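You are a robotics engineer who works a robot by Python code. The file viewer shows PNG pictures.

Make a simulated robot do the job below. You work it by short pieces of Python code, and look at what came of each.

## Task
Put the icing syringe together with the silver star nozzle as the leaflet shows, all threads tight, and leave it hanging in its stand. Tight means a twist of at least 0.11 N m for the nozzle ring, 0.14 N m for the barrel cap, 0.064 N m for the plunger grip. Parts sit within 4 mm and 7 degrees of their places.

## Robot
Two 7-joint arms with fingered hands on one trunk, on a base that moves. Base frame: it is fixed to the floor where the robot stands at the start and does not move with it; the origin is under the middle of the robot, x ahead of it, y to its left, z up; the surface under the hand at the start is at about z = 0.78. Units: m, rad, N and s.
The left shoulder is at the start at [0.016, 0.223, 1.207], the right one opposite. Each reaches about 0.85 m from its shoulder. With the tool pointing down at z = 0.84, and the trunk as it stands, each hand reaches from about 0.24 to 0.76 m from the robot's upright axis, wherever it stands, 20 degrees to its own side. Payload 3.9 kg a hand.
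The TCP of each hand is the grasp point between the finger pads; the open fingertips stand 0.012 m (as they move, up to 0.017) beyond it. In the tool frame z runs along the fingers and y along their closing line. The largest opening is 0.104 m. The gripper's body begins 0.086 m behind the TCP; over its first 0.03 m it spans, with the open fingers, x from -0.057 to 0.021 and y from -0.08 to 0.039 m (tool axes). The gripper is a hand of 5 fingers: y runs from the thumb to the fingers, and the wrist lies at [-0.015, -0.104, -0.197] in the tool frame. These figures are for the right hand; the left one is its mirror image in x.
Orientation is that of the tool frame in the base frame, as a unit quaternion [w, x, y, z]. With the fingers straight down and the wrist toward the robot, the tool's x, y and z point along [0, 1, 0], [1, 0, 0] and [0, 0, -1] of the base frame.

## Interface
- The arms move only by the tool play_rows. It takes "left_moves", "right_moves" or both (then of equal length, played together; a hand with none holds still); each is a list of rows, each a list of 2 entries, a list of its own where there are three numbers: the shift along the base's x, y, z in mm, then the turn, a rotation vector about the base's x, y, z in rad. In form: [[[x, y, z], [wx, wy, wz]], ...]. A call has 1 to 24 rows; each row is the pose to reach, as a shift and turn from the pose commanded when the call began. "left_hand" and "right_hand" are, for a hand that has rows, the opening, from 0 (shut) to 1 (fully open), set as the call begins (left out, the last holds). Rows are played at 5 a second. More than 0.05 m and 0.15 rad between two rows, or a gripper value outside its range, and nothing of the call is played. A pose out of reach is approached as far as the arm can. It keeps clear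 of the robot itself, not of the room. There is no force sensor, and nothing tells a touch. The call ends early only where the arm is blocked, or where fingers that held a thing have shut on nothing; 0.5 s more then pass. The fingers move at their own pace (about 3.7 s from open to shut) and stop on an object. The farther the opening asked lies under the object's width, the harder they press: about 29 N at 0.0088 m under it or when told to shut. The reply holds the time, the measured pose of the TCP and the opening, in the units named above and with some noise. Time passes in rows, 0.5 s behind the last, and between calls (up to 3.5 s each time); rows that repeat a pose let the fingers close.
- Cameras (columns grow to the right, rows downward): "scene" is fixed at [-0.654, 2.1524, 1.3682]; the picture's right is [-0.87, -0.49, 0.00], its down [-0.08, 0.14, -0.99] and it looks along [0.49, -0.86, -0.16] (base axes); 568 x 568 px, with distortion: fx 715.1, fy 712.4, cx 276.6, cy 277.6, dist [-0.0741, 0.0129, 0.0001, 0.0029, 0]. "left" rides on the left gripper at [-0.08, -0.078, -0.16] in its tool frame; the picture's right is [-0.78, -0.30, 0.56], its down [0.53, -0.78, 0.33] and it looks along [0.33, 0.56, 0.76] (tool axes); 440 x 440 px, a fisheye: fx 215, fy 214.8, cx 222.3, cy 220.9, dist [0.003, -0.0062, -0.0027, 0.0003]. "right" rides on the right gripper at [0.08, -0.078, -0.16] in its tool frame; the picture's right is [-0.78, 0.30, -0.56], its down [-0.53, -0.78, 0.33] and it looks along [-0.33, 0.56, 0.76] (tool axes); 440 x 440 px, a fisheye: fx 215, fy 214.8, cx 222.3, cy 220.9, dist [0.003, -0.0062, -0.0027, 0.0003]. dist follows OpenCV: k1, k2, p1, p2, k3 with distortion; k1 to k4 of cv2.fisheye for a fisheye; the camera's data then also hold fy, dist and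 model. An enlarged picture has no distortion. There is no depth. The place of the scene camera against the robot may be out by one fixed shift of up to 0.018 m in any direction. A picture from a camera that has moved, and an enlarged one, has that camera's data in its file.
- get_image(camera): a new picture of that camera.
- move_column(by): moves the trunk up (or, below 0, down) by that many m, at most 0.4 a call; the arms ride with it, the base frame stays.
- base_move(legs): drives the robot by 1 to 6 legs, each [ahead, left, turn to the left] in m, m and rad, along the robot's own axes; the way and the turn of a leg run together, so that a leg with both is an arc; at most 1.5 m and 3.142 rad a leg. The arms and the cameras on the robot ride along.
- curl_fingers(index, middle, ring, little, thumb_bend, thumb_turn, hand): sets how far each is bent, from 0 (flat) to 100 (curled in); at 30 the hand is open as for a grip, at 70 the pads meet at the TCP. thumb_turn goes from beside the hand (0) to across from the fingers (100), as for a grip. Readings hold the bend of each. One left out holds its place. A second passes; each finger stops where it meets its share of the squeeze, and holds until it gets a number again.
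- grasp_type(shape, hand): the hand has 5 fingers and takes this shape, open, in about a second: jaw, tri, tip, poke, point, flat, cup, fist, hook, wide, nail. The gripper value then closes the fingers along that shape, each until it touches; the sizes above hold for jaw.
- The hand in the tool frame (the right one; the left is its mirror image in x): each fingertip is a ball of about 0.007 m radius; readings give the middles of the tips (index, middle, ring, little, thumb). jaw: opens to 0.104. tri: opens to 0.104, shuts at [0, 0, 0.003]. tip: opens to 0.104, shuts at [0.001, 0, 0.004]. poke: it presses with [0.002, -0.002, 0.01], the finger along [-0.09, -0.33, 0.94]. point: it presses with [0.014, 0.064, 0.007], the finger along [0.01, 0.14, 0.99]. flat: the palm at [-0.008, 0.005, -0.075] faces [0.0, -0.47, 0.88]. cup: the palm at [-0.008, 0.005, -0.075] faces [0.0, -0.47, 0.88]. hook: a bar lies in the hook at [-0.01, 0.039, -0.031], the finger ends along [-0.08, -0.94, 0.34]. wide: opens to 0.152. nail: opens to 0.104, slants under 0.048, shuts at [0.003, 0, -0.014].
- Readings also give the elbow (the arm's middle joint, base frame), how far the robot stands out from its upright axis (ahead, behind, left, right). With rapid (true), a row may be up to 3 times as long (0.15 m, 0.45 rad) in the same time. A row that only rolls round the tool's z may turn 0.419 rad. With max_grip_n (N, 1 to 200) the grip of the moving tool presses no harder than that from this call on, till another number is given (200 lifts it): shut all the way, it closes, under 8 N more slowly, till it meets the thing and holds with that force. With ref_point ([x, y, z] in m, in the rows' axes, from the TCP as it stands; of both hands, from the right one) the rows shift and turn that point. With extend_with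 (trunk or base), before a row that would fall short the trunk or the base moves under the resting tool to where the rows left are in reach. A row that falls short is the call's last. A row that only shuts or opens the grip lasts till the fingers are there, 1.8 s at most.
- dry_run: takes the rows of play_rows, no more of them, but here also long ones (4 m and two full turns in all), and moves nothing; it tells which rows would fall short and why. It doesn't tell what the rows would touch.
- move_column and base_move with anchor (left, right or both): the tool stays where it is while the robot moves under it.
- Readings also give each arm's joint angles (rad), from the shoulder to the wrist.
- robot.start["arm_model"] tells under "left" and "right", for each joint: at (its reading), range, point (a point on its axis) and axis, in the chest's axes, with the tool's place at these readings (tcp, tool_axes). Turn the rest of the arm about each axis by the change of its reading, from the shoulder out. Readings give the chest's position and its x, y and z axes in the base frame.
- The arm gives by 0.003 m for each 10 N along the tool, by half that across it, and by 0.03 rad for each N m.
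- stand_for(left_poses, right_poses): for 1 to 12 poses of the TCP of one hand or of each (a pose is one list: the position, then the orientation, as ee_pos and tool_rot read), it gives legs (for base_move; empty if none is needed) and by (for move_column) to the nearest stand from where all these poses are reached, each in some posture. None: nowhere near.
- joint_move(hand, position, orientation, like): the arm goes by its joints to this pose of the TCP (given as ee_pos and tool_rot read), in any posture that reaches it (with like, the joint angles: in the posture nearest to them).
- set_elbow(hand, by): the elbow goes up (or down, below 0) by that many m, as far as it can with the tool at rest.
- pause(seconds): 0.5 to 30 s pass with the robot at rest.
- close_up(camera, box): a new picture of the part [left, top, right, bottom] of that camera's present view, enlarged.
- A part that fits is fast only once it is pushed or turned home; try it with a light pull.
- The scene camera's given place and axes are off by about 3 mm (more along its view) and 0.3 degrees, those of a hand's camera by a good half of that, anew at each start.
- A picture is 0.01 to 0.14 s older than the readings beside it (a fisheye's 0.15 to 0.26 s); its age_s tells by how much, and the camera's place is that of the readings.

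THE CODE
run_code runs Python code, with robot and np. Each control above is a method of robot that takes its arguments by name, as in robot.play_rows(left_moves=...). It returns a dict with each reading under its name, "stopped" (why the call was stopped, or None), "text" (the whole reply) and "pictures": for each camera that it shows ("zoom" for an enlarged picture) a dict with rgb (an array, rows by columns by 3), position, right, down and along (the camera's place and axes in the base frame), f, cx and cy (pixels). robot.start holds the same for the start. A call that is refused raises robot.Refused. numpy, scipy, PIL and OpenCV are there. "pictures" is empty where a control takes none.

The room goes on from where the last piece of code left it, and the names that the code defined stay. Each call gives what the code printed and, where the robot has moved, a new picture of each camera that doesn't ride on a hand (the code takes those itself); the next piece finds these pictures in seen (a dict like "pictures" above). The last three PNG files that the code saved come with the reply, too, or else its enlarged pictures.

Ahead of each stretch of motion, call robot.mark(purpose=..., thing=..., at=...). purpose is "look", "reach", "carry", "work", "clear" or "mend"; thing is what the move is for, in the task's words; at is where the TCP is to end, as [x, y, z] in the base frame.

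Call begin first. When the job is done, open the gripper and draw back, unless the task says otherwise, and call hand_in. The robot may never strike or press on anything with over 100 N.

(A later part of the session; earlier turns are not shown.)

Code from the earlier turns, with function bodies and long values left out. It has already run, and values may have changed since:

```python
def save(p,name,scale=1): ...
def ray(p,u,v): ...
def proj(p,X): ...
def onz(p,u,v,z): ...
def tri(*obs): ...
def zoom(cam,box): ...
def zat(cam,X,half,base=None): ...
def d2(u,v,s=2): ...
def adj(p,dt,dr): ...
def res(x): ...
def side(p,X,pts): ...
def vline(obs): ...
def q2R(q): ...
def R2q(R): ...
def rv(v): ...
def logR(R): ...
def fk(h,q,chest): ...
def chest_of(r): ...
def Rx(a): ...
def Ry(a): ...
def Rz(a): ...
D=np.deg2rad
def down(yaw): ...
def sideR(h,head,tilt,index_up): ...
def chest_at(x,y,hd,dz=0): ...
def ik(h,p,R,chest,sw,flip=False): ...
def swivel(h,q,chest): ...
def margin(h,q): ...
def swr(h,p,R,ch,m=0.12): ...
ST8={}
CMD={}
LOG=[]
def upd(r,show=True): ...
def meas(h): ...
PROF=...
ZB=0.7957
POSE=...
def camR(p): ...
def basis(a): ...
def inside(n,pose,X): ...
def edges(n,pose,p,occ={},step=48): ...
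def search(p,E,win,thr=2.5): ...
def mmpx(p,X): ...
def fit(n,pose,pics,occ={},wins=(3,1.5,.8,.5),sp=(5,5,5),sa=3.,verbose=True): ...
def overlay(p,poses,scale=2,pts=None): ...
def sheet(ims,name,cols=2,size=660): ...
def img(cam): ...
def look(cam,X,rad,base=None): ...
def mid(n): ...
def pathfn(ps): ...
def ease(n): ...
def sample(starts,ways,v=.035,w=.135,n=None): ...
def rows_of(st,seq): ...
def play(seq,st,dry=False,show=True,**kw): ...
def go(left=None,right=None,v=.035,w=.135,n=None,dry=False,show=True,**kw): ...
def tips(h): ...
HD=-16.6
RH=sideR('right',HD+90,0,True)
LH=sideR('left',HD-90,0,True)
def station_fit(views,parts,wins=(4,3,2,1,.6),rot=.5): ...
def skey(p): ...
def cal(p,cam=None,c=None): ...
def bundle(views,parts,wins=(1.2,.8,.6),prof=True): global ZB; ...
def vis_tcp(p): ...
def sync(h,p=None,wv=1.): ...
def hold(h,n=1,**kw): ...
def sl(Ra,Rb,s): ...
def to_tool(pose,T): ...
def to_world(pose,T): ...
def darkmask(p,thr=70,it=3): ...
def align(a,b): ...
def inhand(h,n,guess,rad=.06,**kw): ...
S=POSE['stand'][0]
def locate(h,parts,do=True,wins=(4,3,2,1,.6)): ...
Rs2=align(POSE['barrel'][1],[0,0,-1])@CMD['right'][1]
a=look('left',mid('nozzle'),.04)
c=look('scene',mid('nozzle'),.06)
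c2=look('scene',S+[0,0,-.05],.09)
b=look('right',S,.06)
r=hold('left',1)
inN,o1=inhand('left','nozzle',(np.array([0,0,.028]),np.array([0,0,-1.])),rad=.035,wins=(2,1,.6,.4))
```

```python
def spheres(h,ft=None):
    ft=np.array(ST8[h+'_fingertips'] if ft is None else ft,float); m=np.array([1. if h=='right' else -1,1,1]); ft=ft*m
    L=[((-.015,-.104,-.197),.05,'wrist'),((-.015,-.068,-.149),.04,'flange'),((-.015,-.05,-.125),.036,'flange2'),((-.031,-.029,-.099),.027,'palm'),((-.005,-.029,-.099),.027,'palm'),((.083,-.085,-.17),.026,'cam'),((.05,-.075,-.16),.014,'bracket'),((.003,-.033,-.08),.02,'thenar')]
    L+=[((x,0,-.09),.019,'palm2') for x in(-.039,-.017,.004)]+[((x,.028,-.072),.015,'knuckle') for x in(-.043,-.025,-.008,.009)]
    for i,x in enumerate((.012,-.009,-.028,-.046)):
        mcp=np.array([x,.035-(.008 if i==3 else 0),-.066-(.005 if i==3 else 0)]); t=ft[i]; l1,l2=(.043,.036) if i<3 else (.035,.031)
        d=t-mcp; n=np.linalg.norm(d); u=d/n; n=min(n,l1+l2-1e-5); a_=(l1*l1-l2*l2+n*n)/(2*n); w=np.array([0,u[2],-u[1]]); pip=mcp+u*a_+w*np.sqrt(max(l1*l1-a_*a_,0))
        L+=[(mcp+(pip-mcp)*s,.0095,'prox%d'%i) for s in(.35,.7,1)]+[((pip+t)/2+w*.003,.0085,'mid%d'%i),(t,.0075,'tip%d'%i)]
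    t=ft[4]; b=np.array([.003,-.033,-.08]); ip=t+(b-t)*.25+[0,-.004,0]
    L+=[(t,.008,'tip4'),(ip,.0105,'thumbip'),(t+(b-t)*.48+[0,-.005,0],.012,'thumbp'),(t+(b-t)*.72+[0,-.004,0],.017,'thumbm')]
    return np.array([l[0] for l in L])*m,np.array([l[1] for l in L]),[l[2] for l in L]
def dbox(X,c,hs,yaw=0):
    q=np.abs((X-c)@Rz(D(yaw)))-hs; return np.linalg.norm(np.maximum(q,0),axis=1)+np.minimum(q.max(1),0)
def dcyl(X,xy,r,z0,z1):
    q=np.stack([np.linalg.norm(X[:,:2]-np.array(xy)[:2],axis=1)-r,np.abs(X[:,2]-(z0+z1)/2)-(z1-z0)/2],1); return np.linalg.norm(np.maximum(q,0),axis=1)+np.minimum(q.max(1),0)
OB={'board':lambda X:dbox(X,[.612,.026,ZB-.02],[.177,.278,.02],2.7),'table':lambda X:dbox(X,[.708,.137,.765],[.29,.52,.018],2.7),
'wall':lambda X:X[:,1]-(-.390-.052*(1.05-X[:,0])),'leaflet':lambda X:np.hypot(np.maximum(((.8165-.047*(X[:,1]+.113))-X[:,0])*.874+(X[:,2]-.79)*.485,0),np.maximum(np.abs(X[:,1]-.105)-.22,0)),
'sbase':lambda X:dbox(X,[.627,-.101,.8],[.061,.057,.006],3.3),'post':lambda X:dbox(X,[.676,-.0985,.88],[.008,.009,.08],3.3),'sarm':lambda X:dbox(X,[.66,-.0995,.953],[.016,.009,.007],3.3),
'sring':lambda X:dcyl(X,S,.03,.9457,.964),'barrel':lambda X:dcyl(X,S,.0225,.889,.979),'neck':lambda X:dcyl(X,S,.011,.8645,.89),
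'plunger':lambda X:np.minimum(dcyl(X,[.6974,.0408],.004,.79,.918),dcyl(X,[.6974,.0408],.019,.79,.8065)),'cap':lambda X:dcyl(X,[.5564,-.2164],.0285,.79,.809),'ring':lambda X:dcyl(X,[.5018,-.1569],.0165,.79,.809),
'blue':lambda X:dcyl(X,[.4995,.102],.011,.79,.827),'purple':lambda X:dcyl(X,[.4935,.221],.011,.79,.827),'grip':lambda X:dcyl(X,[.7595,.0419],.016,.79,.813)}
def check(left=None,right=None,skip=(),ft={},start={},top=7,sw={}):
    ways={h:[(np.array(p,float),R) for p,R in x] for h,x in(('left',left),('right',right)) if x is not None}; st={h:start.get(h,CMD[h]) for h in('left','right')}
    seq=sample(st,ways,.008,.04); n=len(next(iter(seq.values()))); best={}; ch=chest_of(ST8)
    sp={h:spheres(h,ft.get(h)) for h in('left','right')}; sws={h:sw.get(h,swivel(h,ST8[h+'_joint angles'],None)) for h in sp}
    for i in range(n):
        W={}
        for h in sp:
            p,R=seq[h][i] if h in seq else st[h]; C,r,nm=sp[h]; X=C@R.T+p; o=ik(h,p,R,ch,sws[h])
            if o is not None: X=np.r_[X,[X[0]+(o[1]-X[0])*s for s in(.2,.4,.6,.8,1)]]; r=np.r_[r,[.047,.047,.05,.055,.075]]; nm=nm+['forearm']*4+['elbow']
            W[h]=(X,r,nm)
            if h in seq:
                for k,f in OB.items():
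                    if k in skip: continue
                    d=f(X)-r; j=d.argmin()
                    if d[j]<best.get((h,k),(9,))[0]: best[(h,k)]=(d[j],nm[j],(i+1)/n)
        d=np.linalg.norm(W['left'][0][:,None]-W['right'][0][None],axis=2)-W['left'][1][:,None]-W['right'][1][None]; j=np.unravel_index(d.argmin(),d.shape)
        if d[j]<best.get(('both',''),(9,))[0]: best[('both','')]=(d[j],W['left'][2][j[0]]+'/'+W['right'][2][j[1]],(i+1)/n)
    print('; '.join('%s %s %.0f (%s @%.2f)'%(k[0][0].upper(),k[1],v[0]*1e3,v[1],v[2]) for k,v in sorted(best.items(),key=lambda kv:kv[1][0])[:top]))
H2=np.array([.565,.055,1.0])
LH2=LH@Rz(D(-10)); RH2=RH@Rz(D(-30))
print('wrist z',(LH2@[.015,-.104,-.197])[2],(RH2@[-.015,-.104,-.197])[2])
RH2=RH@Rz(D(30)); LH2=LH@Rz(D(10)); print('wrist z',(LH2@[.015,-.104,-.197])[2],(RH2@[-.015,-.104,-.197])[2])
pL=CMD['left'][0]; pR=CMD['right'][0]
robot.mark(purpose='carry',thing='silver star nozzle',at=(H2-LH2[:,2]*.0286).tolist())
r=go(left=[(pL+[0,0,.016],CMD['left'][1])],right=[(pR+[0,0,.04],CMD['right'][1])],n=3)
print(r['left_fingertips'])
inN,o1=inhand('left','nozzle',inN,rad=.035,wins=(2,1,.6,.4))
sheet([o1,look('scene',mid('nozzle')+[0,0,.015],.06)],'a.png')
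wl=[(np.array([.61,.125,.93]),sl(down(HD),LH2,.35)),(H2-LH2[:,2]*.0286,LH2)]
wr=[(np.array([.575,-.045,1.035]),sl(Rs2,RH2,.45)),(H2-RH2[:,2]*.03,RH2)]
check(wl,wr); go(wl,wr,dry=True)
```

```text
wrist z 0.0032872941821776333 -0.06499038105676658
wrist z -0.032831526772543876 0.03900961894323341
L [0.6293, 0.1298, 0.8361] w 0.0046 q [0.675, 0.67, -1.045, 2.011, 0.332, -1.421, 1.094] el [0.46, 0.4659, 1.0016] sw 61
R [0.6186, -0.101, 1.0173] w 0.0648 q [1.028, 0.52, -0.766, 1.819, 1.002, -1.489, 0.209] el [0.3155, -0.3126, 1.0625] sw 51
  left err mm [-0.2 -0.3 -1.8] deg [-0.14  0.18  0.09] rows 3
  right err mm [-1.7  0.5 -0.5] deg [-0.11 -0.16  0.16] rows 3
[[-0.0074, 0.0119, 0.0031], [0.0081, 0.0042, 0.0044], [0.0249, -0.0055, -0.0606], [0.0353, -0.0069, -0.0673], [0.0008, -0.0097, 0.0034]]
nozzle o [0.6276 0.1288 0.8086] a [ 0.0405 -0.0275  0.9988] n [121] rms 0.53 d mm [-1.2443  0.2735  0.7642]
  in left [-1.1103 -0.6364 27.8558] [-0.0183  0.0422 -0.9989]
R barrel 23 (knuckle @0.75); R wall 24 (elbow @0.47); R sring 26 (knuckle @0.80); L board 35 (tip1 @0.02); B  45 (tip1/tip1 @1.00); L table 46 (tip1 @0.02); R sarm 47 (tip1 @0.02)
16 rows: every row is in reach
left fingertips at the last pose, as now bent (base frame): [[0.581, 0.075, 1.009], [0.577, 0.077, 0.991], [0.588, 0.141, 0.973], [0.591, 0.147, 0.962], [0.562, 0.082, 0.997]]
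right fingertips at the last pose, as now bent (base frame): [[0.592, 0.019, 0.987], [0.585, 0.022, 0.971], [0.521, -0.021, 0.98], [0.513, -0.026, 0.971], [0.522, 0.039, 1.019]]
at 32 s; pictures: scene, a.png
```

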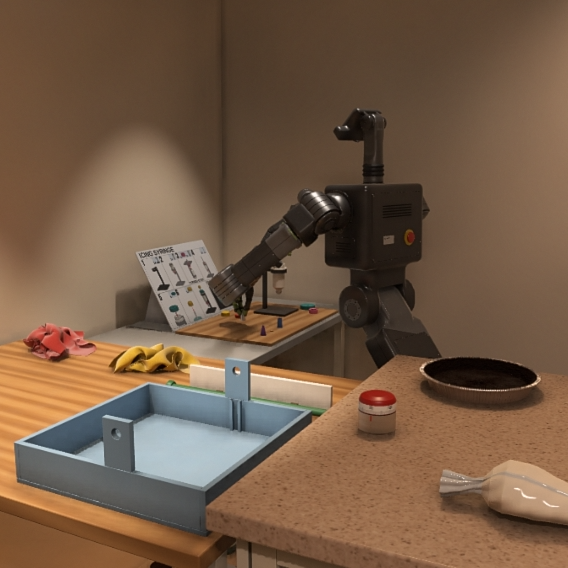

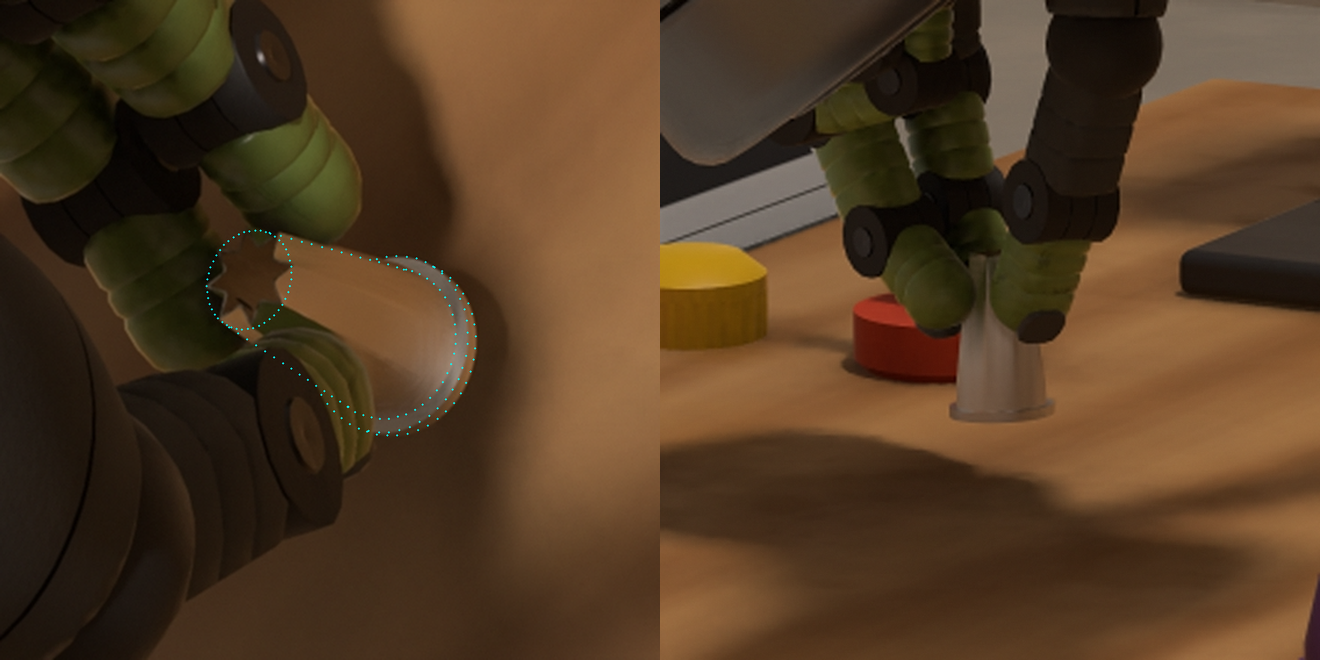

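```python
def simarm(h,q0,st,way,ch,W=np.ones(7),n=80):
    f=pathfn([st]+[(np.array(p,float),R) for p,R in way]); q=np.array(q0,float); p0,R0_,_,_=fk(h,q,ch); off=p0-st[0]; out=[]
    for s in np.linspace(0,1,n)[1:]:
        p,R=f(s)
        for _ in range(2):
            pc,Rc,pts,axs=fk(h,q,ch); J=np.r_[np.cross(axs,pc-pts).T,axs.T]; e=np.r_[p+off-pc,logR(R@Rc.T)]
            q=q+W*(J.T@np.linalg.solve((J*W)@J.T+1e-6*np.eye(6),e))
        out.append((q.copy(),pts[3].copy()))
    return out
ch=chest_of(ST8)
def st_of(l,h): return (np.array(l[h+'_ee_pos']),q2R(l[h+'_tool_rot']))
for l0,l1 in zip(LOG[1:-1],LOG[2:]):
    for h in('left','right'):
        if np.linalg.norm(st_of(l0,h)[0]-st_of(l1,h)[0])>.03:
            o=simarm(h,l0[h+'_joint angles'],st_of(l0,h),[st_of(l1,h)],ch)
            print(h,l1['t'],'%.0f -> %.0f pred %.0f'%(swivel(h,l0[h+'_joint angles'],None),swivel(h,l1[h+'_joint angles'],None),swivel(h,o[-1][0],None)))
def pred(h,way,q0=None,st=None):
    o=simarm(h,ST8[h+'_joint angles'] if q0 is None else q0,st or CMD[h],way,chest_of(ST8))
    for q,e in o[9::10]+o[-1:]: print('  ',q.round(2),e.round(3),'sw %.0f m %.2f'%(swivel(h,q,None),margin(h,q)))
    return o[-1][0]
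pred('right',wr)
```

```text
left 7.2 56 -> 65 pred 66
right 7.2 28 -> 7 pred 1
left 9.9 65 -> 68 pred 68
right 9.9 7 -> 11 pred -11
left 16.4 68 -> 45 pred 47
right 17.9 10 -> 16 pred 6
left 26.0 45 -> 60 pred 60
right 26.0 16 -> 50 pred 49
left 29.2 60 -> 61 pred 61
right 29.2 50 -> 52 pred 52
right 32.1 52 -> 51 pred 51
   [ 0.97  0.52 -0.68  1.85  1.07 -1.5   0.39] [ 0.306 -0.309  1.05 ] sw 48 m 0.51
   [ 0.89  0.53 -0.6   1.9   1.12 -1.48  0.57] [ 0.292 -0.308  1.033] sw 45 m 0.53
   [ 0.8   0.52 -0.53  1.95  1.15 -1.43  0.75] [ 0.276 -0.303  1.013] sw 42 m 0.57
   [ 0.69  0.51 -0.47  2.    1.15 -1.37  0.93] [ 0.258 -0.293  0.989] sw 38 m 0.52
   [ 0.56  0.48 -0.41  2.05  1.12 -1.29  1.1 ] [ 0.234 -0.278  0.963] sw 35 m 0.46
   [ 0.42  0.42 -0.36  2.1   1.07 -1.2   1.26] [ 0.205 -0.254  0.935] sw 31 m 0.41
   [ 0.26  0.34 -0.34  2.14  0.98 -1.1   1.4 ] [ 0.174 -0.22   0.909] sw 25 m 0.38
   [ 0.13  0.25 -0.33  2.15  0.9  -1.01  1.51] [ 0.144 -0.179  0.891] sw 18 m 0.36
at 32 s; pictures: none, as the robot has not moved
```

```python
r=go(wl,wr,right_hand=.33)
print(r['left_fingertips'],r['right_fingertips'])
inN,o1=inhand('left','nozzle',inN,rad=.035,wins=(2,1,.6,.4))
pw=to_world(inN,CMD['left'])
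nR,o2=inhand('right','nozzle',to_tool(pw,CMD['right']),rad=.035,wins=(4,3,2,1,.6,.4),sa=1.5)
c=look('scene',pw[0],.06)
sheet([o1,o2,overlay(c,{'nozzle':pw}),look('right',pw[0],.04)],'a.png')
```

```text
L [0.5727, 0.0813, 0.9987] w 0.0046 q [0.784, 1.061, -1.429, 1.983, 1.117, 0.459, 1.292] el [0.441, 0.5621, 1.0799] sw 92
R [0.5546, 0.0268, 0.9982] w 0.0326 q [0.127, 0.262, -0.328, 2.145, 0.911, -0.997, 1.499] el [0.1429, -0.1831, 0.8918] sw 19
  left err mm [-0.5 -1.1 -1.3] deg [-0.06  0.21 -0.21] rows 16
  right err mm [-1.8  0.5 -1.8] deg [-0.18 -0.03  0.15] rows 16
[[-0.0074, 0.0119, 0.0031], [0.0081, 0.0042, 0.0044], [0.0249, -0.0055, -0.0606], [0.0353, -0.0069, -0.0673], [0.0008, -0.0097, 0.0034]] [[0.0076, 0.0237, 0.0043], [-0.0093, 0.0241, 0.0047], [-0.0249, -0.0073, -0.0555], [-0.0361, -0.0082, -0.0621], [-0.0002, -0.0244, 0.003]]
nozzle o [0.5646 0.0539 1.0002] a [0.3419 0.9394 0.024 ] n [79] rms 0.51 d mm [-0.0265  0.048  -0.1384]
  in left [-0.9806 -0.6988 27.8176] [-0.0146  0.0571 -0.9983]
nozzle o [0.5656 0.0541 1.0035] a [0.3413 0.9396 0.0253] n [71] rms 0.38 d mm [ 3.0814 -3.0868  2.3786]
  in right [ 4.2656  0.9698 28.6821] [0.0563 0.0392 0.9976]
at 37 s; pictures: scene, a.png
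```

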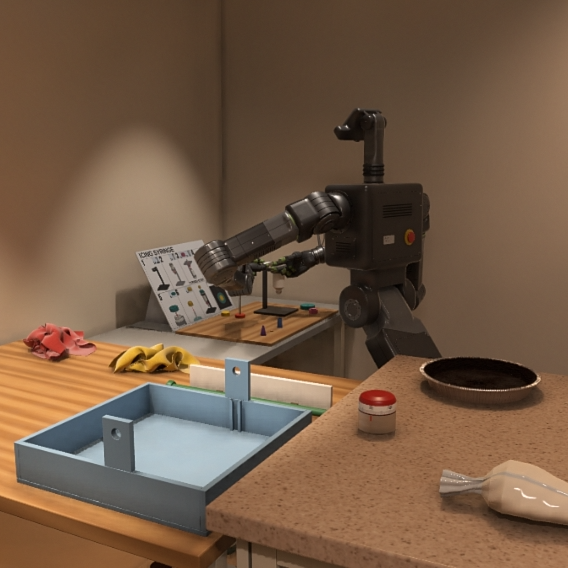

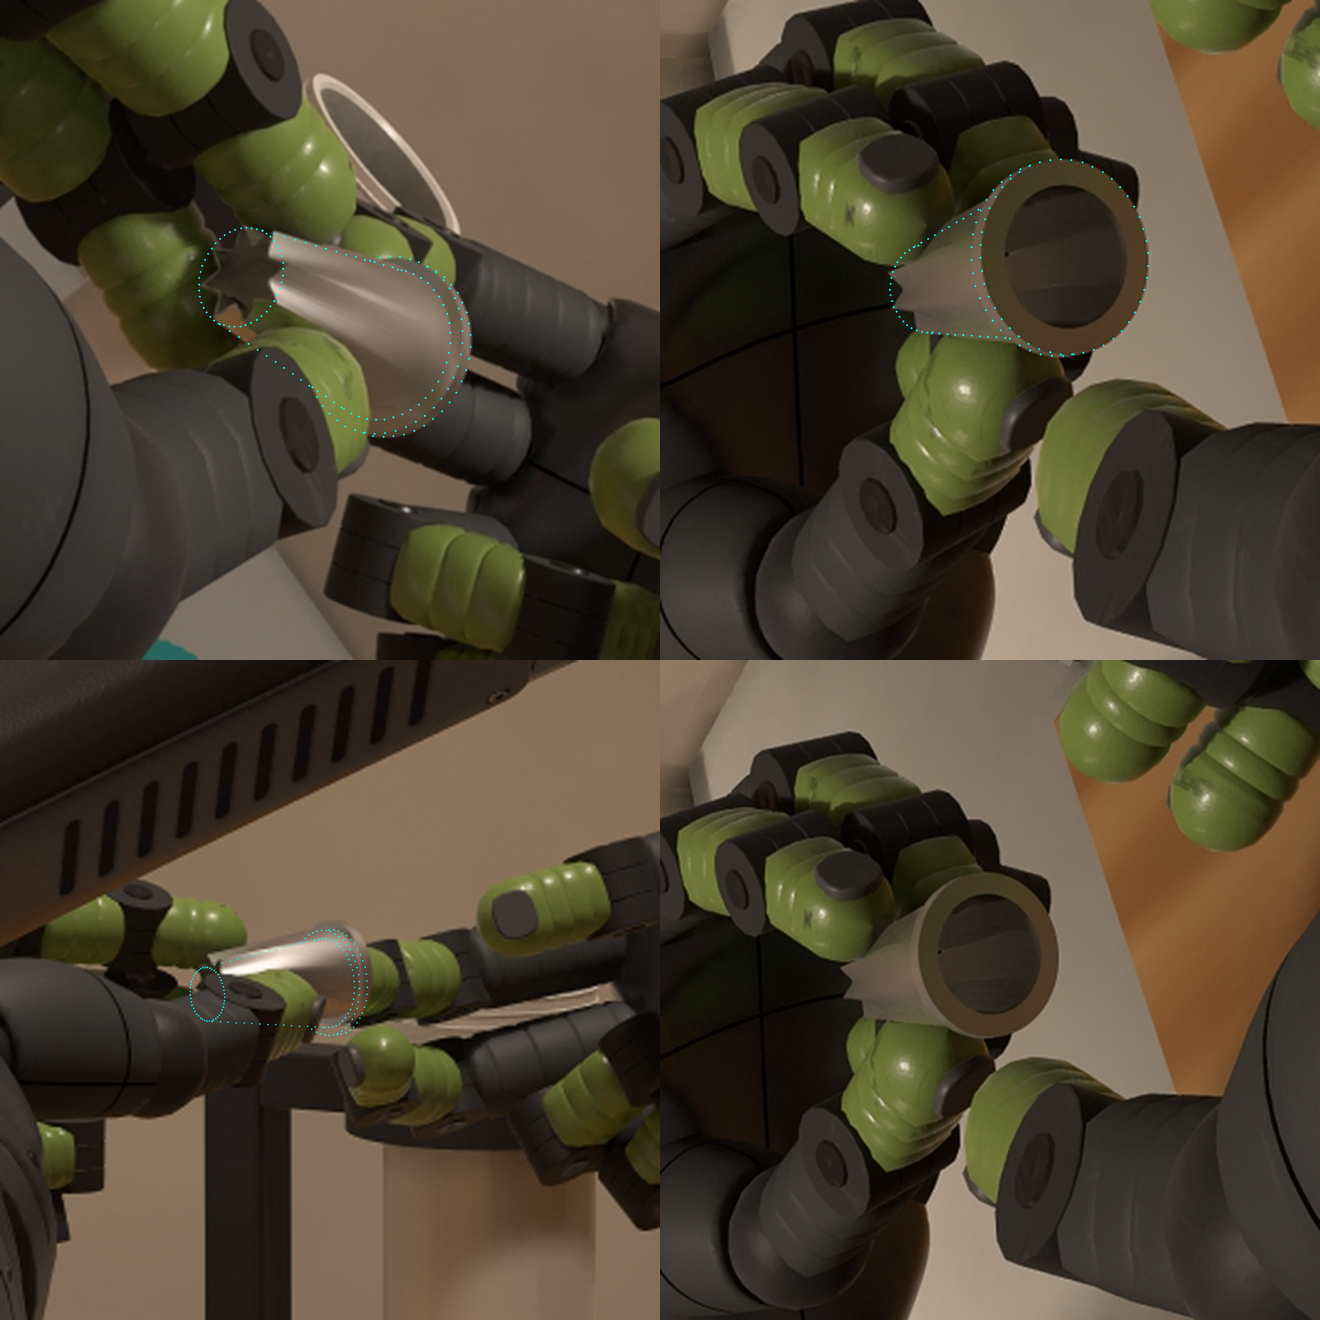

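```python
PROF['nozzle']=[(4.4,32.2),(5.25,32.2),(8.8,2.),(10.35,2.),(10.35,0),(7.5,0)]
pw=to_world((nR[0]+[-.0002,.0002,.0004],nR[1]),CMD['right'])
Rg=align(RH2[:,2],pw[1])@RH2; Tg=pw[0]-Rg@np.array([-.0003,-.0003,-.0032])
check(right=[(Tg,Rg)],ft={'right':[[.008,.011,.004],[-.009,.011,.004],[-.025,-.007,-.06],[-.036,-.008,-.065],[0,-.013,.003]]},top=3)
robot.mark(purpose='reach',thing='silver star nozzle',at=Tg.tolist())
r=go(right=[(Tg-Rg[:,2]*.014,Rg),(Tg,Rg)],v=.012)
nR,o2=inhand('right','nozzle',(np.array([0,0,-.003]),np.array([0,0,1.])),rad=.04,wins=(3,2,1,.6,.4),sa=1.5)
sheet([o2,look('left',pw[0],.04),look('scene',pw[0],.05)],'a.png')
```

```text
B  3 (tip1/tip1 @1.00); R sring 40 (knuckle @0.17); R barrel 41 (knuckle @0.17)
L [0.5728, 0.0817, 0.9986] w 0.0046 q [0.782, 1.063, -1.429, 1.984, 1.117, 0.457, 1.29] el [0.4396, 0.564, 1.0803] sw 92
R [0.5675, 0.0562, 1.0014] w 0.0328 q [0.141, 0.22, -0.443, 2.143, 0.719, -0.918, 1.655] el [0.1515, -0.1688, 0.89] sw 17
  right err mm [-1.6  0.1 -1.7] deg [-0.19  0.3   0.1 ] rows 4
nozzle o [0.5659 0.0569 1.0037] a [0.3441 0.9385 0.0289] n [126] rms 0.37 d mm [-0.5757  1.437   0.7074]
  in right [ 0.0671 -1.2353 -1.831 ] [ 0.0035 -0.0014  1.    ]
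at 38 s; pictures: scene, a.png
```

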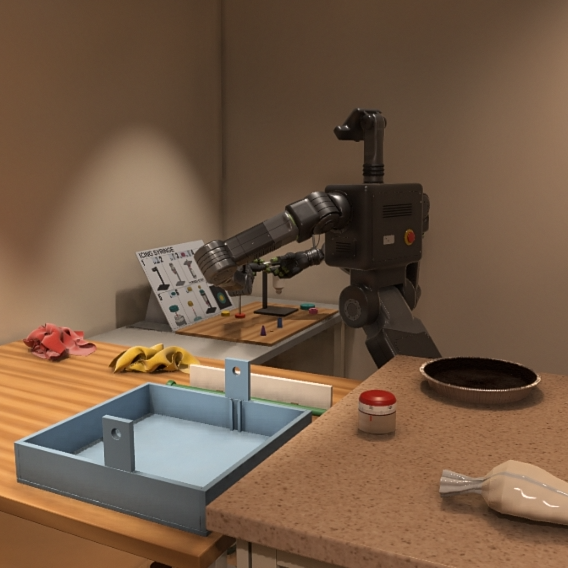

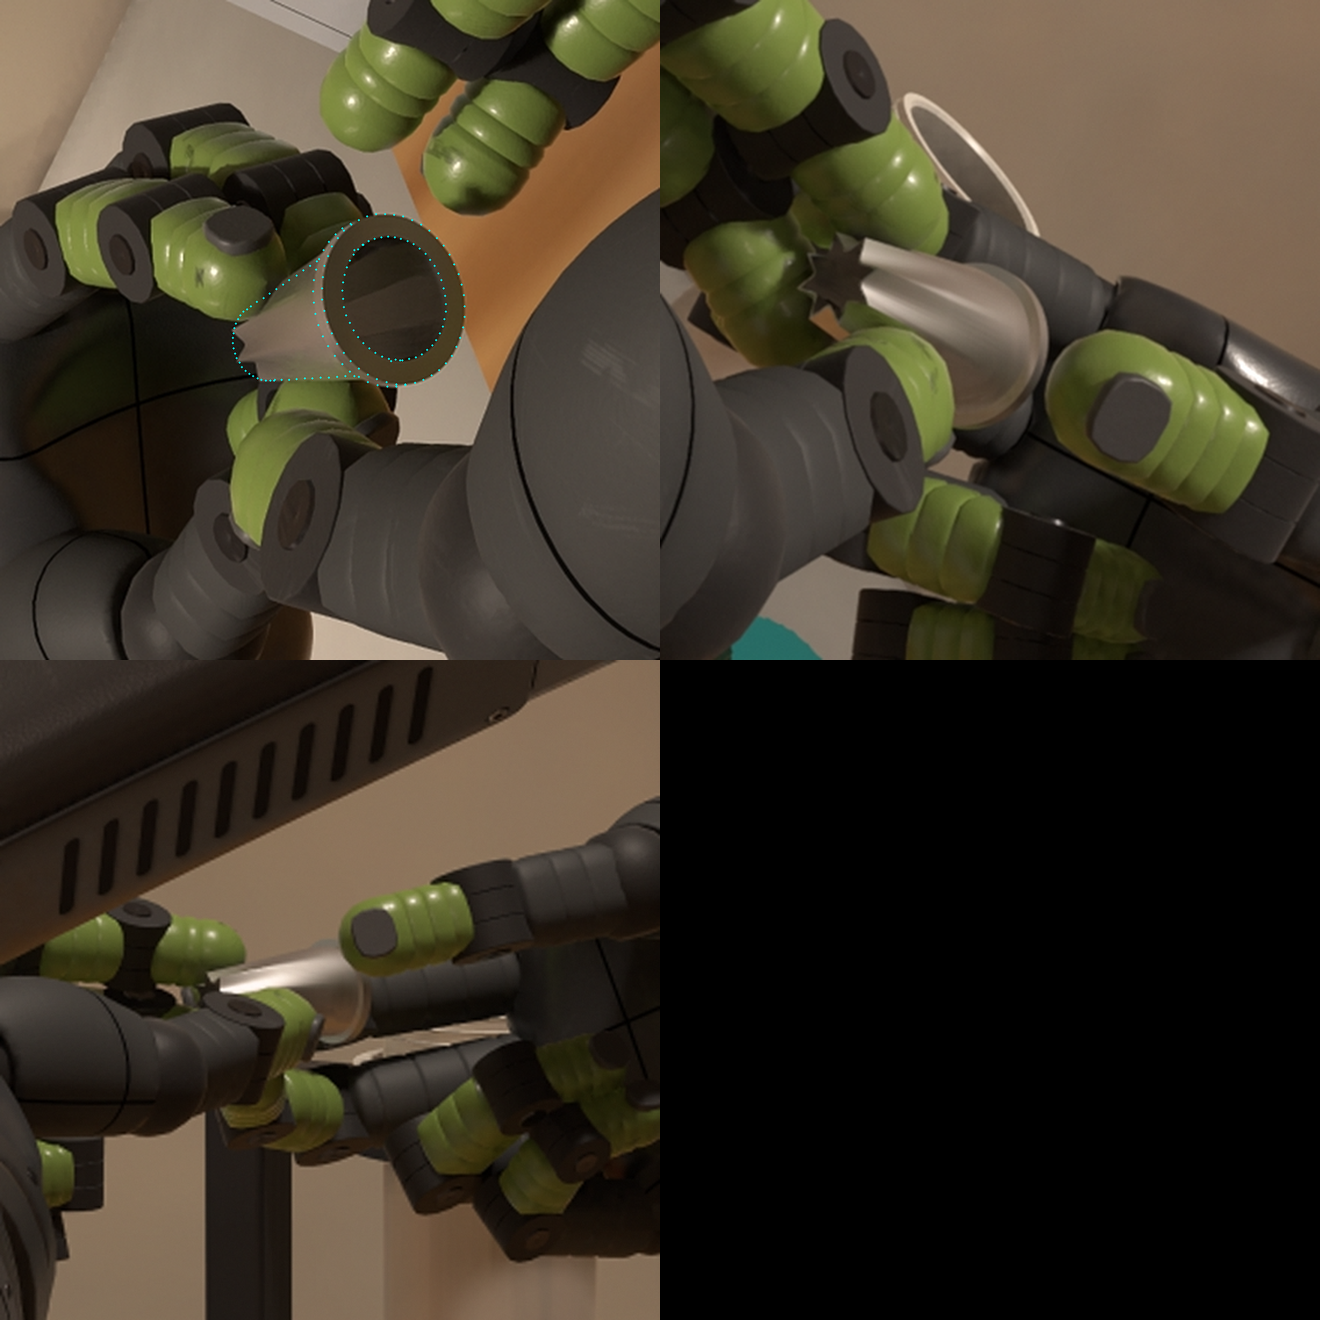

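```python
Tg=Tg+Rg@np.array([.0002,-.0008,.0018])
st={'right':CMD['right']}
r=play({'right':[(Tg,Rg)]*7},st,right_hand=0.,max_grip_n=5); print(r['right_fingertips'],r['left_fingertips'])
nR,o2=inhand('right','nozzle',(np.array([0,0,-.0035]),np.array([0,0,1.])),rad=.04,wins=(3,2,1,.6,.4),sa=2)
sheet([o2,look('left',pw[0],.04),look('scene',pw[0],.05)],'a.png',cols=3,size=520)
```

```text
L [0.5728, 0.0817, 0.9984] w 0.0041 q [0.782, 1.061, -1.429, 1.983, 1.117, 0.457, 1.29] el [0.4419, 0.564, 1.0819] sw 92
R [0.5665, 0.0593, 1.0022] w 0.0081 q [0.141, 0.215, -0.445, 2.145, 0.714, -0.92, 1.656] el [0.1548, -0.1664, 0.8912] sw 17
  right err mm [-2.7  1.3 -1.6] deg [-0.19  0.3   0.1 ] rows 7
[[0.0087, 0.0089, 0.0041], [-0.0101, 0.0122, 0.0039], [-0.0243, -0.0068, -0.061], [-0.0364, -0.0078, -0.0667], [0.0017, -0.0142, 0.0029]] [[-0.0094, 0.0119, 0.0038], [0.0081, 0.0042, 0.0044], [0.0254, -0.0055, -0.0625], [0.0353, -0.0069, -0.0673], [0.0008, -0.0097, 0.0034]]
nozzle o [0.5674 0.0544 1.0027] a [0.3427 0.9384 0.0441] n [102] rms 0.40 d mm [-0.4003 -2.3062 -0.38  ]
  in right [-0.067   0.5236 -5.8118] [ 0.0155 -0.0107  0.9998]
at 40 s; pictures: scene, a.png
```

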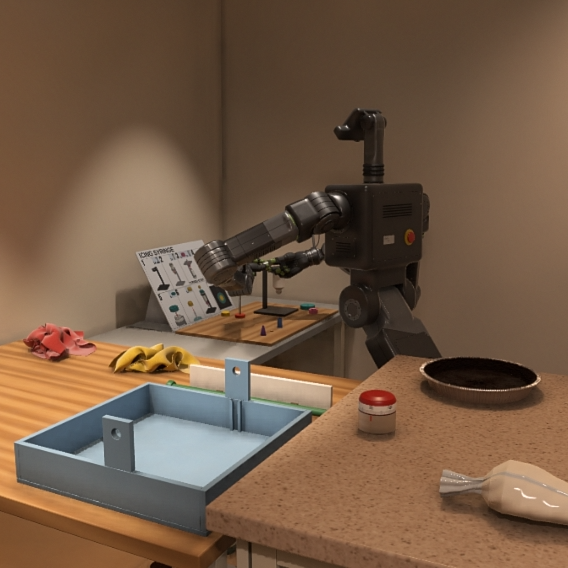

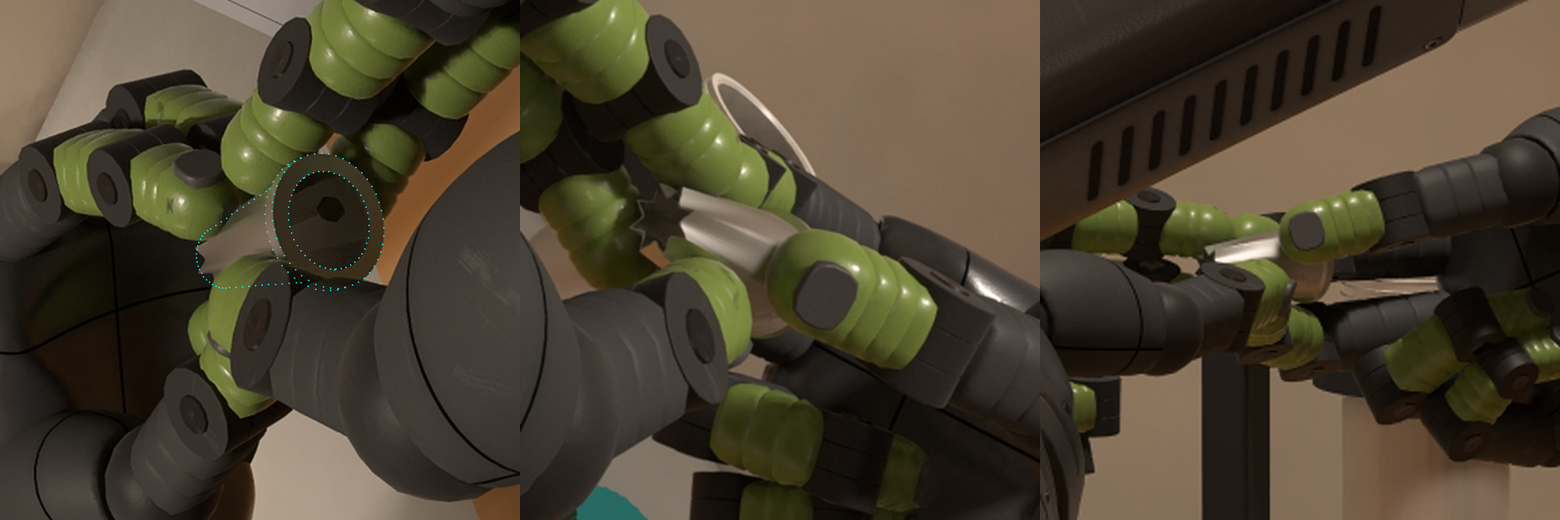

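```python
r=hold('left',1,left_hand=.26); print(r['right_fingertips'],r['right_grip_width'])
nR,o2=inhand('right','nozzle',nR,rad=.04,wins=(3,2,1,.6,.4),sa=4)
sheet([o2,look('left',pw[0],.04),look('scene',pw[0],.05)],'a.png',cols=3,size=520)
```

```text
left t 41.7 w 0.0266 [59.0, 59.0, 95.0, 96.0, 60.0, 100.0] [[-0.0089, 0.0211, 0.0035], [0.0081, 0.0207, 0.0036], [0.0251, -0.0064, -0.0554], [0.0357, -0.0078, -0.0625], [0.0, -0.0208, 0.0034]] [0.5727, 0.0817, 0.9986]
[[0.0087, 0.0089, 0.0041], [-0.0101, 0.0122, 0.0039], [-0.025, -0.0047, -0.0638], [-0.0365, -0.0055, -0.0691], [-0.0004, -0.0145, 0.0028]] 0.0078
nozzle o [0.5673 0.0543 1.0026] a [0.3594 0.9326 0.0343] n [102] rms 0.42 d mm [-0.1551 -0.0834  0.0436]
  in right [-0.0853  0.3991 -5.9424] [0.016  0.0093 0.9998]
at 42 s; pictures: scene, a.png
```

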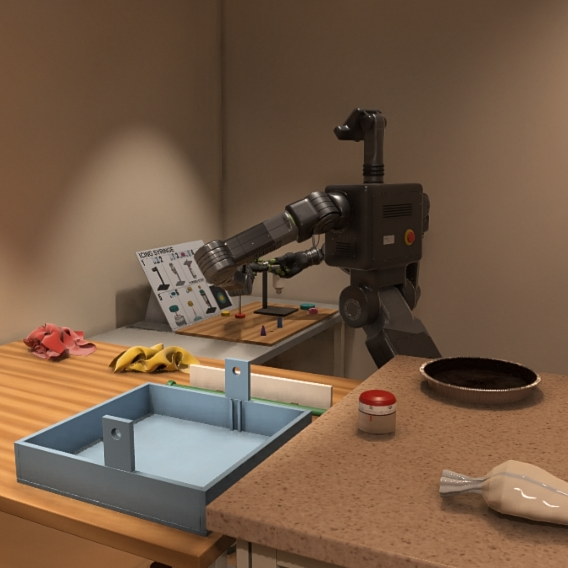

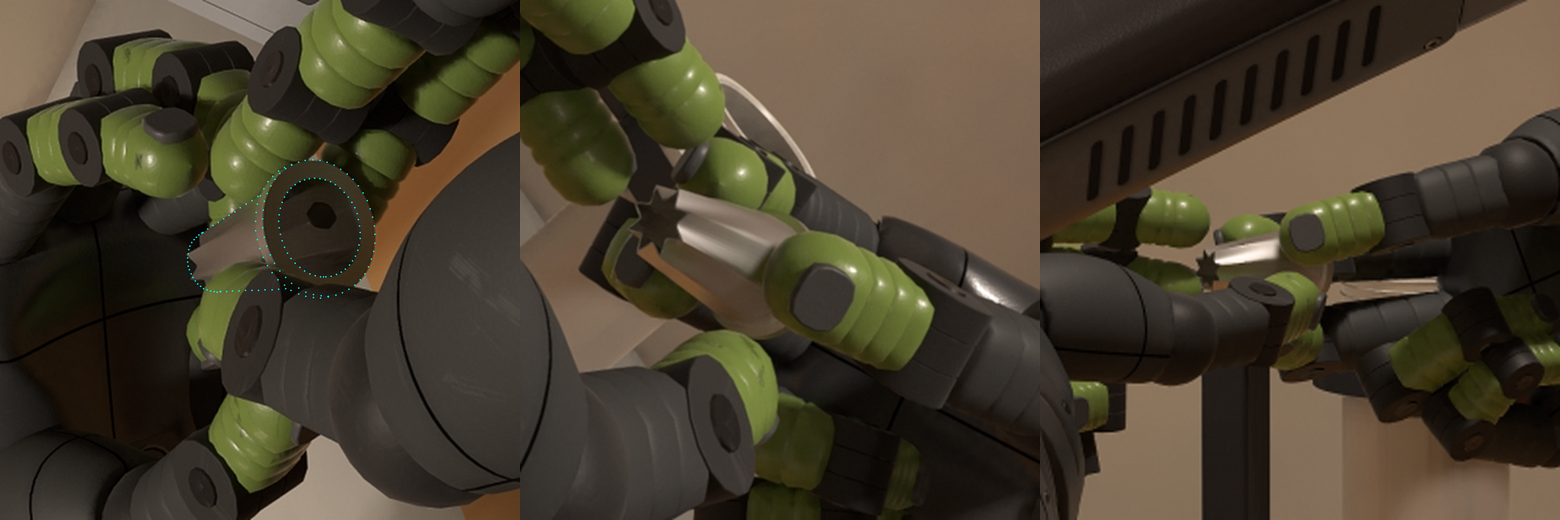

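```python
RG=POSE['ring'][0]
pL=CMD['left'][0]; pR=CMD['right'][0]
Rr=down(-12); Tpre=np.array([RG[0],RG[1],.852])
YS=15
wr=[(pR-Rg[:,2]*.025+[-.01,0,0],Rg),(np.array([.515,-.06,.965]),sl(Rg,Rr,.55)),(Tpre,Rr)]
wl=[(pL-LH2[:,2]*.025+[0,0,.005],LH2),(np.array([.61,.09,1.03]),sl(LH2,down(HD),.65)),(np.array([S[0],S[1],1.02]),down(YS))]
check(wl,wr,sw={'right':35}); go(wl,wr,dry=True)
qL=pred('left',wl); print(); qR=pred('right',wr)
print('stroke')
pred('left',[(np.array([S[0],S[1],.977]),down(y)) for y in(YS,-30,-80,-140)],qL,wl[-1])
```

```text
B  9 (tip0/tip0 @0.01); L barrel 30 (tip4 @1.00); R ring 31 (tip0 @1.00); R sring 36 (prox0 @0.67); R barrel 42 (prox0 @0.63); L sring 45 (tip4 @1.00); R cap 46 (tip1 @1.00)
20 rows: every row is in reach
left fingertips at the last pose, as now bent (base frame): [[0.64, -0.105, 1.015], [0.635, -0.088, 1.015], [0.605, -0.079, 1.075], [0.6, -0.069, 1.081], [0.597, -0.107, 1.016]]
right fingertips at the last pose, as now bent (base frame): [[0.511, -0.15, 0.846], [0.51, -0.168, 0.846], [0.49, -0.18, 0.914], [0.487, -0.191, 0.919], [0.486, -0.154, 0.847]]
   [ 0.85  1.17 -1.42  2.04  1.1   0.34  1.32] [0.431 0.586 1.11 ] sw 95 m 0.47
   [ 0.5   1.11 -0.82  2.14  1.22 -0.2   1.09] [0.404 0.587 1.073] sw 78 m 0.37
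   [ 0.6   1.05 -0.74  2.21  0.99 -0.61  1.27] [0.424 0.57  1.068] sw 70 m 0.30
   [ 0.8   0.94 -0.8   2.24  0.91 -1.    1.3 ] [0.461 0.538 1.072] sw 66 m 0.27
   [ 0.98  0.79 -0.9   2.23  0.81 -1.36  1.39] [0.501 0.488 1.078] sw 64 m 0.28
   [ 1.13  0.51 -1.04  2.1   0.68 -1.72  1.56] [0.54  0.396 1.087] sw 62 m 0.29
   [ 1.26  0.17 -1.17  1.78  0.61 -1.95  1.67] [0.55  0.283 1.11 ] sw 64 m 0.06
   [ 1.36 -0.16 -1.25  1.3   0.58 -2.01  1.69] [0.521 0.178 1.141] sw 67 m -0.00

   [ 0.12  0.35 -0.39  2.22  0.81 -0.95  1.62] [ 0.132 -0.207  0.901] sw 24 m 0.29
   [ 0.21  0.47 -0.39  2.26  0.84 -1.09  1.56] [ 0.144 -0.25   0.922] sw 33 m 0.25
   [ 0.31  0.57 -0.42  2.28  0.85 -1.21  1.49] [ 0.158 -0.282  0.944] sw 39 m 0.23
   [ 0.4   0.64 -0.48  2.29  0.83 -1.32  1.4 ] [ 0.171 -0.305  0.964] sw 44 m 0.23
   [ 0.47  0.69 -0.55  2.29  0.78 -1.4   1.29] [ 0.178 -0.321  0.982] sw 48 m 0.23
   [ 0.5   0.74 -0.64  2.27  0.68 -1.43  1.16] [ 0.176 -0.332  0.994] sw 53 m 0.24
   [ 0.49  0.78 -0.74  2.24  0.53 -1.43  1.04] [ 0.169 -0.338  0.999] sw 57 m 0.27
   [ 0.48  0.8  -0.85  2.19  0.36 -1.4   0.94] [ 0.162 -0.34   0.999] sw 60 m 0.33
stroke
   [ 1.29 -0.09 -1.31  1.38  0.56 -1.87  1.61] [0.526 0.199 1.118] sw 68 m 0.14
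   [ 1.3   0.03 -1.32  1.51  0.62 -1.67  1.35] [0.54  0.236 1.117] sw 70 m 0.34
   [ 1.3   0.13 -1.32  1.58  0.72 -1.44  1.03] [0.549 0.268 1.118] sw 70 m 0.53
   [ 1.3   0.2  -1.3   1.56  0.91 -1.24  0.62] [0.554 0.291 1.12 ] sw 71 m 0.60
   [ 1.3   0.22 -1.27  1.46  1.19 -1.13  0.12] [0.555 0.297 1.121] sw 70 m 0.62
   [ 1.3   0.17 -1.22  1.28  1.47 -1.18 -0.44] [0.553 0.282 1.122] sw 67 m 0.57
   [ 1.33  0.07 -1.17  1.03  1.66 -1.36 -0.95] [0.548 0.248 1.13 ] sw 64 m 0.47
   [ 1.38 -0.08 -1.16  0.73  1.75 -1.57 -1.38] [0.535 0.203 1.148] sw 64 m 0.32
at 42 s; pictures: scene
```

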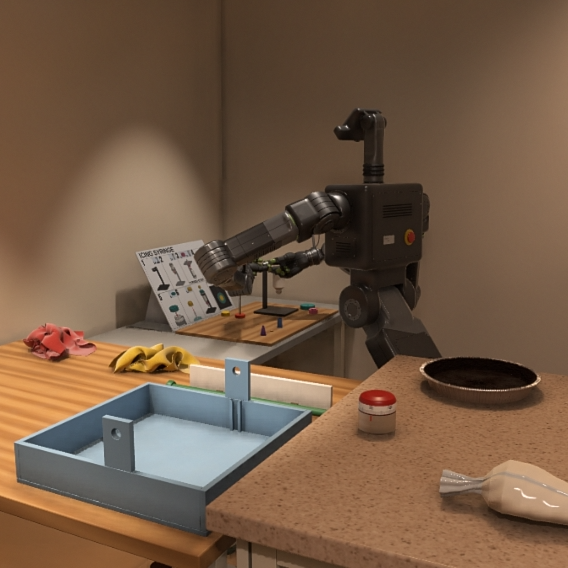

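```python
ch=chest_of(ST8)
def chain(h,q,st,ways,lab=''):
    s=lab
    for w in ways:
        o=simarm(h,q,st,w,ch,n=50); q=o[-1][0]; st=(np.array(w[-1][0],float),w[-1][1])
        s+=' | y %.3f sw %.0f m %.2f j6 %.2f'%(min(e[1] for _,e in o),swivel(h,q,None),min(margin(h,x) for x,_ in o),q[5])
    print(s); return q
for yaw in(-45,-30,-12,15,40):
    Rr=down(yaw)
    wr=[(pR-Rg[:,2]*.025+[-.01,0,0],Rg),(np.array([.515,-.06,.965]),sl(Rg,Rr,.55)),(Tpre,Rr)]
    for hh in(-45,-30,-15):
        Rp=sideR('right',hh,25,False); G=RG+[0,0,.009]
        chain('right',ST8['right_joint angles'],CMD['right'],[wr,[(G-Rp[:,2]*.04+[0,0,.01],Rp),(G,Rp)],[(np.array([S[0],S[1],.85]),sideR('right',-25,25,False))]],'%d %d'%(yaw,hh))
```

```text
-45 -45 | y -0.307 sw 54 m 0.16 j6 -1.84 | y -0.359 sw 95 m 0.17 j6 -1.25 | y -0.359 sw 98 m 0.46 j6 -0.77
-45 -30 | y -0.307 sw 54 m 0.16 j6 -1.84 | y -0.387 sw 102 m 0.18 j6 -0.86 | y -0.381 sw 93 m 0.47 j6 -0.74
-45 -15 | y -0.307 sw 54 m 0.16 j6 -1.84 | y -0.401 sw 106 m 0.18 j6 -0.46 | y -0.392 sw 91 m 0.53 j6 -0.72
-30 -45 | y -0.324 sw 57 m 0.19 j6 -1.64 | y -0.356 sw 86 m 0.24 j6 -1.16 | y -0.357 sw 90 m 0.46 j6 -0.71
-30 -30 | y -0.324 sw 57 m 0.19 j6 -1.64 | y -0.381 sw 94 m 0.20 j6 -0.76 | y -0.376 sw 85 m 0.47 j6 -0.68
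-30 -15 | y -0.324 sw 57 m 0.19 j6 -1.64 | y -0.394 sw 98 m 0.18 j6 -0.36 | y -0.384 sw 84 m 0.53 j6 -0.67
-12 -45 | y -0.340 sw 60 m 0.23 j6 -1.40 | y -0.347 sw 77 m 0.21 j6 -1.07 | y -0.349 sw 81 m 0.46 j6 -0.65
-12 -30 | y -0.340 sw 60 m 0.23 j6 -1.40 | y -0.371 sw 86 m 0.18 j6 -0.66 | y -0.365 sw 77 m 0.47 j6 -0.63
-12 -15 | y -0.340 sw 60 m 0.23 j6 -1.40 | y -0.382 sw 88 m 0.18 j6 -0.22 | y -0.370 sw 77 m 0.53 j6 -0.62
15 -45 | y -0.357 sw 64 m 0.30 j6 -1.11 | y -0.356 sw 65 m 0.19 j6 -0.93 | y -0.333 sw 71 m 0.46 j6 -0.59
15 -30 | y -0.357 sw 64 m 0.30 j6 -1.11 | y -0.358 sw 73 m 0.19 j6 -0.51 | y -0.337 sw 67 m 0.47 j6 -0.57
15 -15 | y -0.357 sw 64 m 0.30 j6 -1.11 | y -0.370 sw 78 m 0.21 j6 -0.10 | y -0.348 sw 64 m 0.53 j6 -0.56
40 -45 | y -0.358 sw 64 m 0.32 j6 -1.08 | y -0.358 sw 51 m 0.19 j6 -0.78 | y -0.316 sw 62 m 0.46 j6 -0.55
40 -30 | y -0.358 sw 64 m 0.32 j6 -1.08 | y -0.361 sw 58 m 0.21 j6 -0.37 | y -0.304 sw 56 m 0.47 j6 -0.53
40 -15 | y -0.358 sw 64 m 0.32 j6 -1.08 | y -0.368 sw 74 m 0.25 j6 -0.08 | y -0.335 sw 47 m 0.53 j6 -0.52
at 42 s; pictures: none, as the robot has not moved
```

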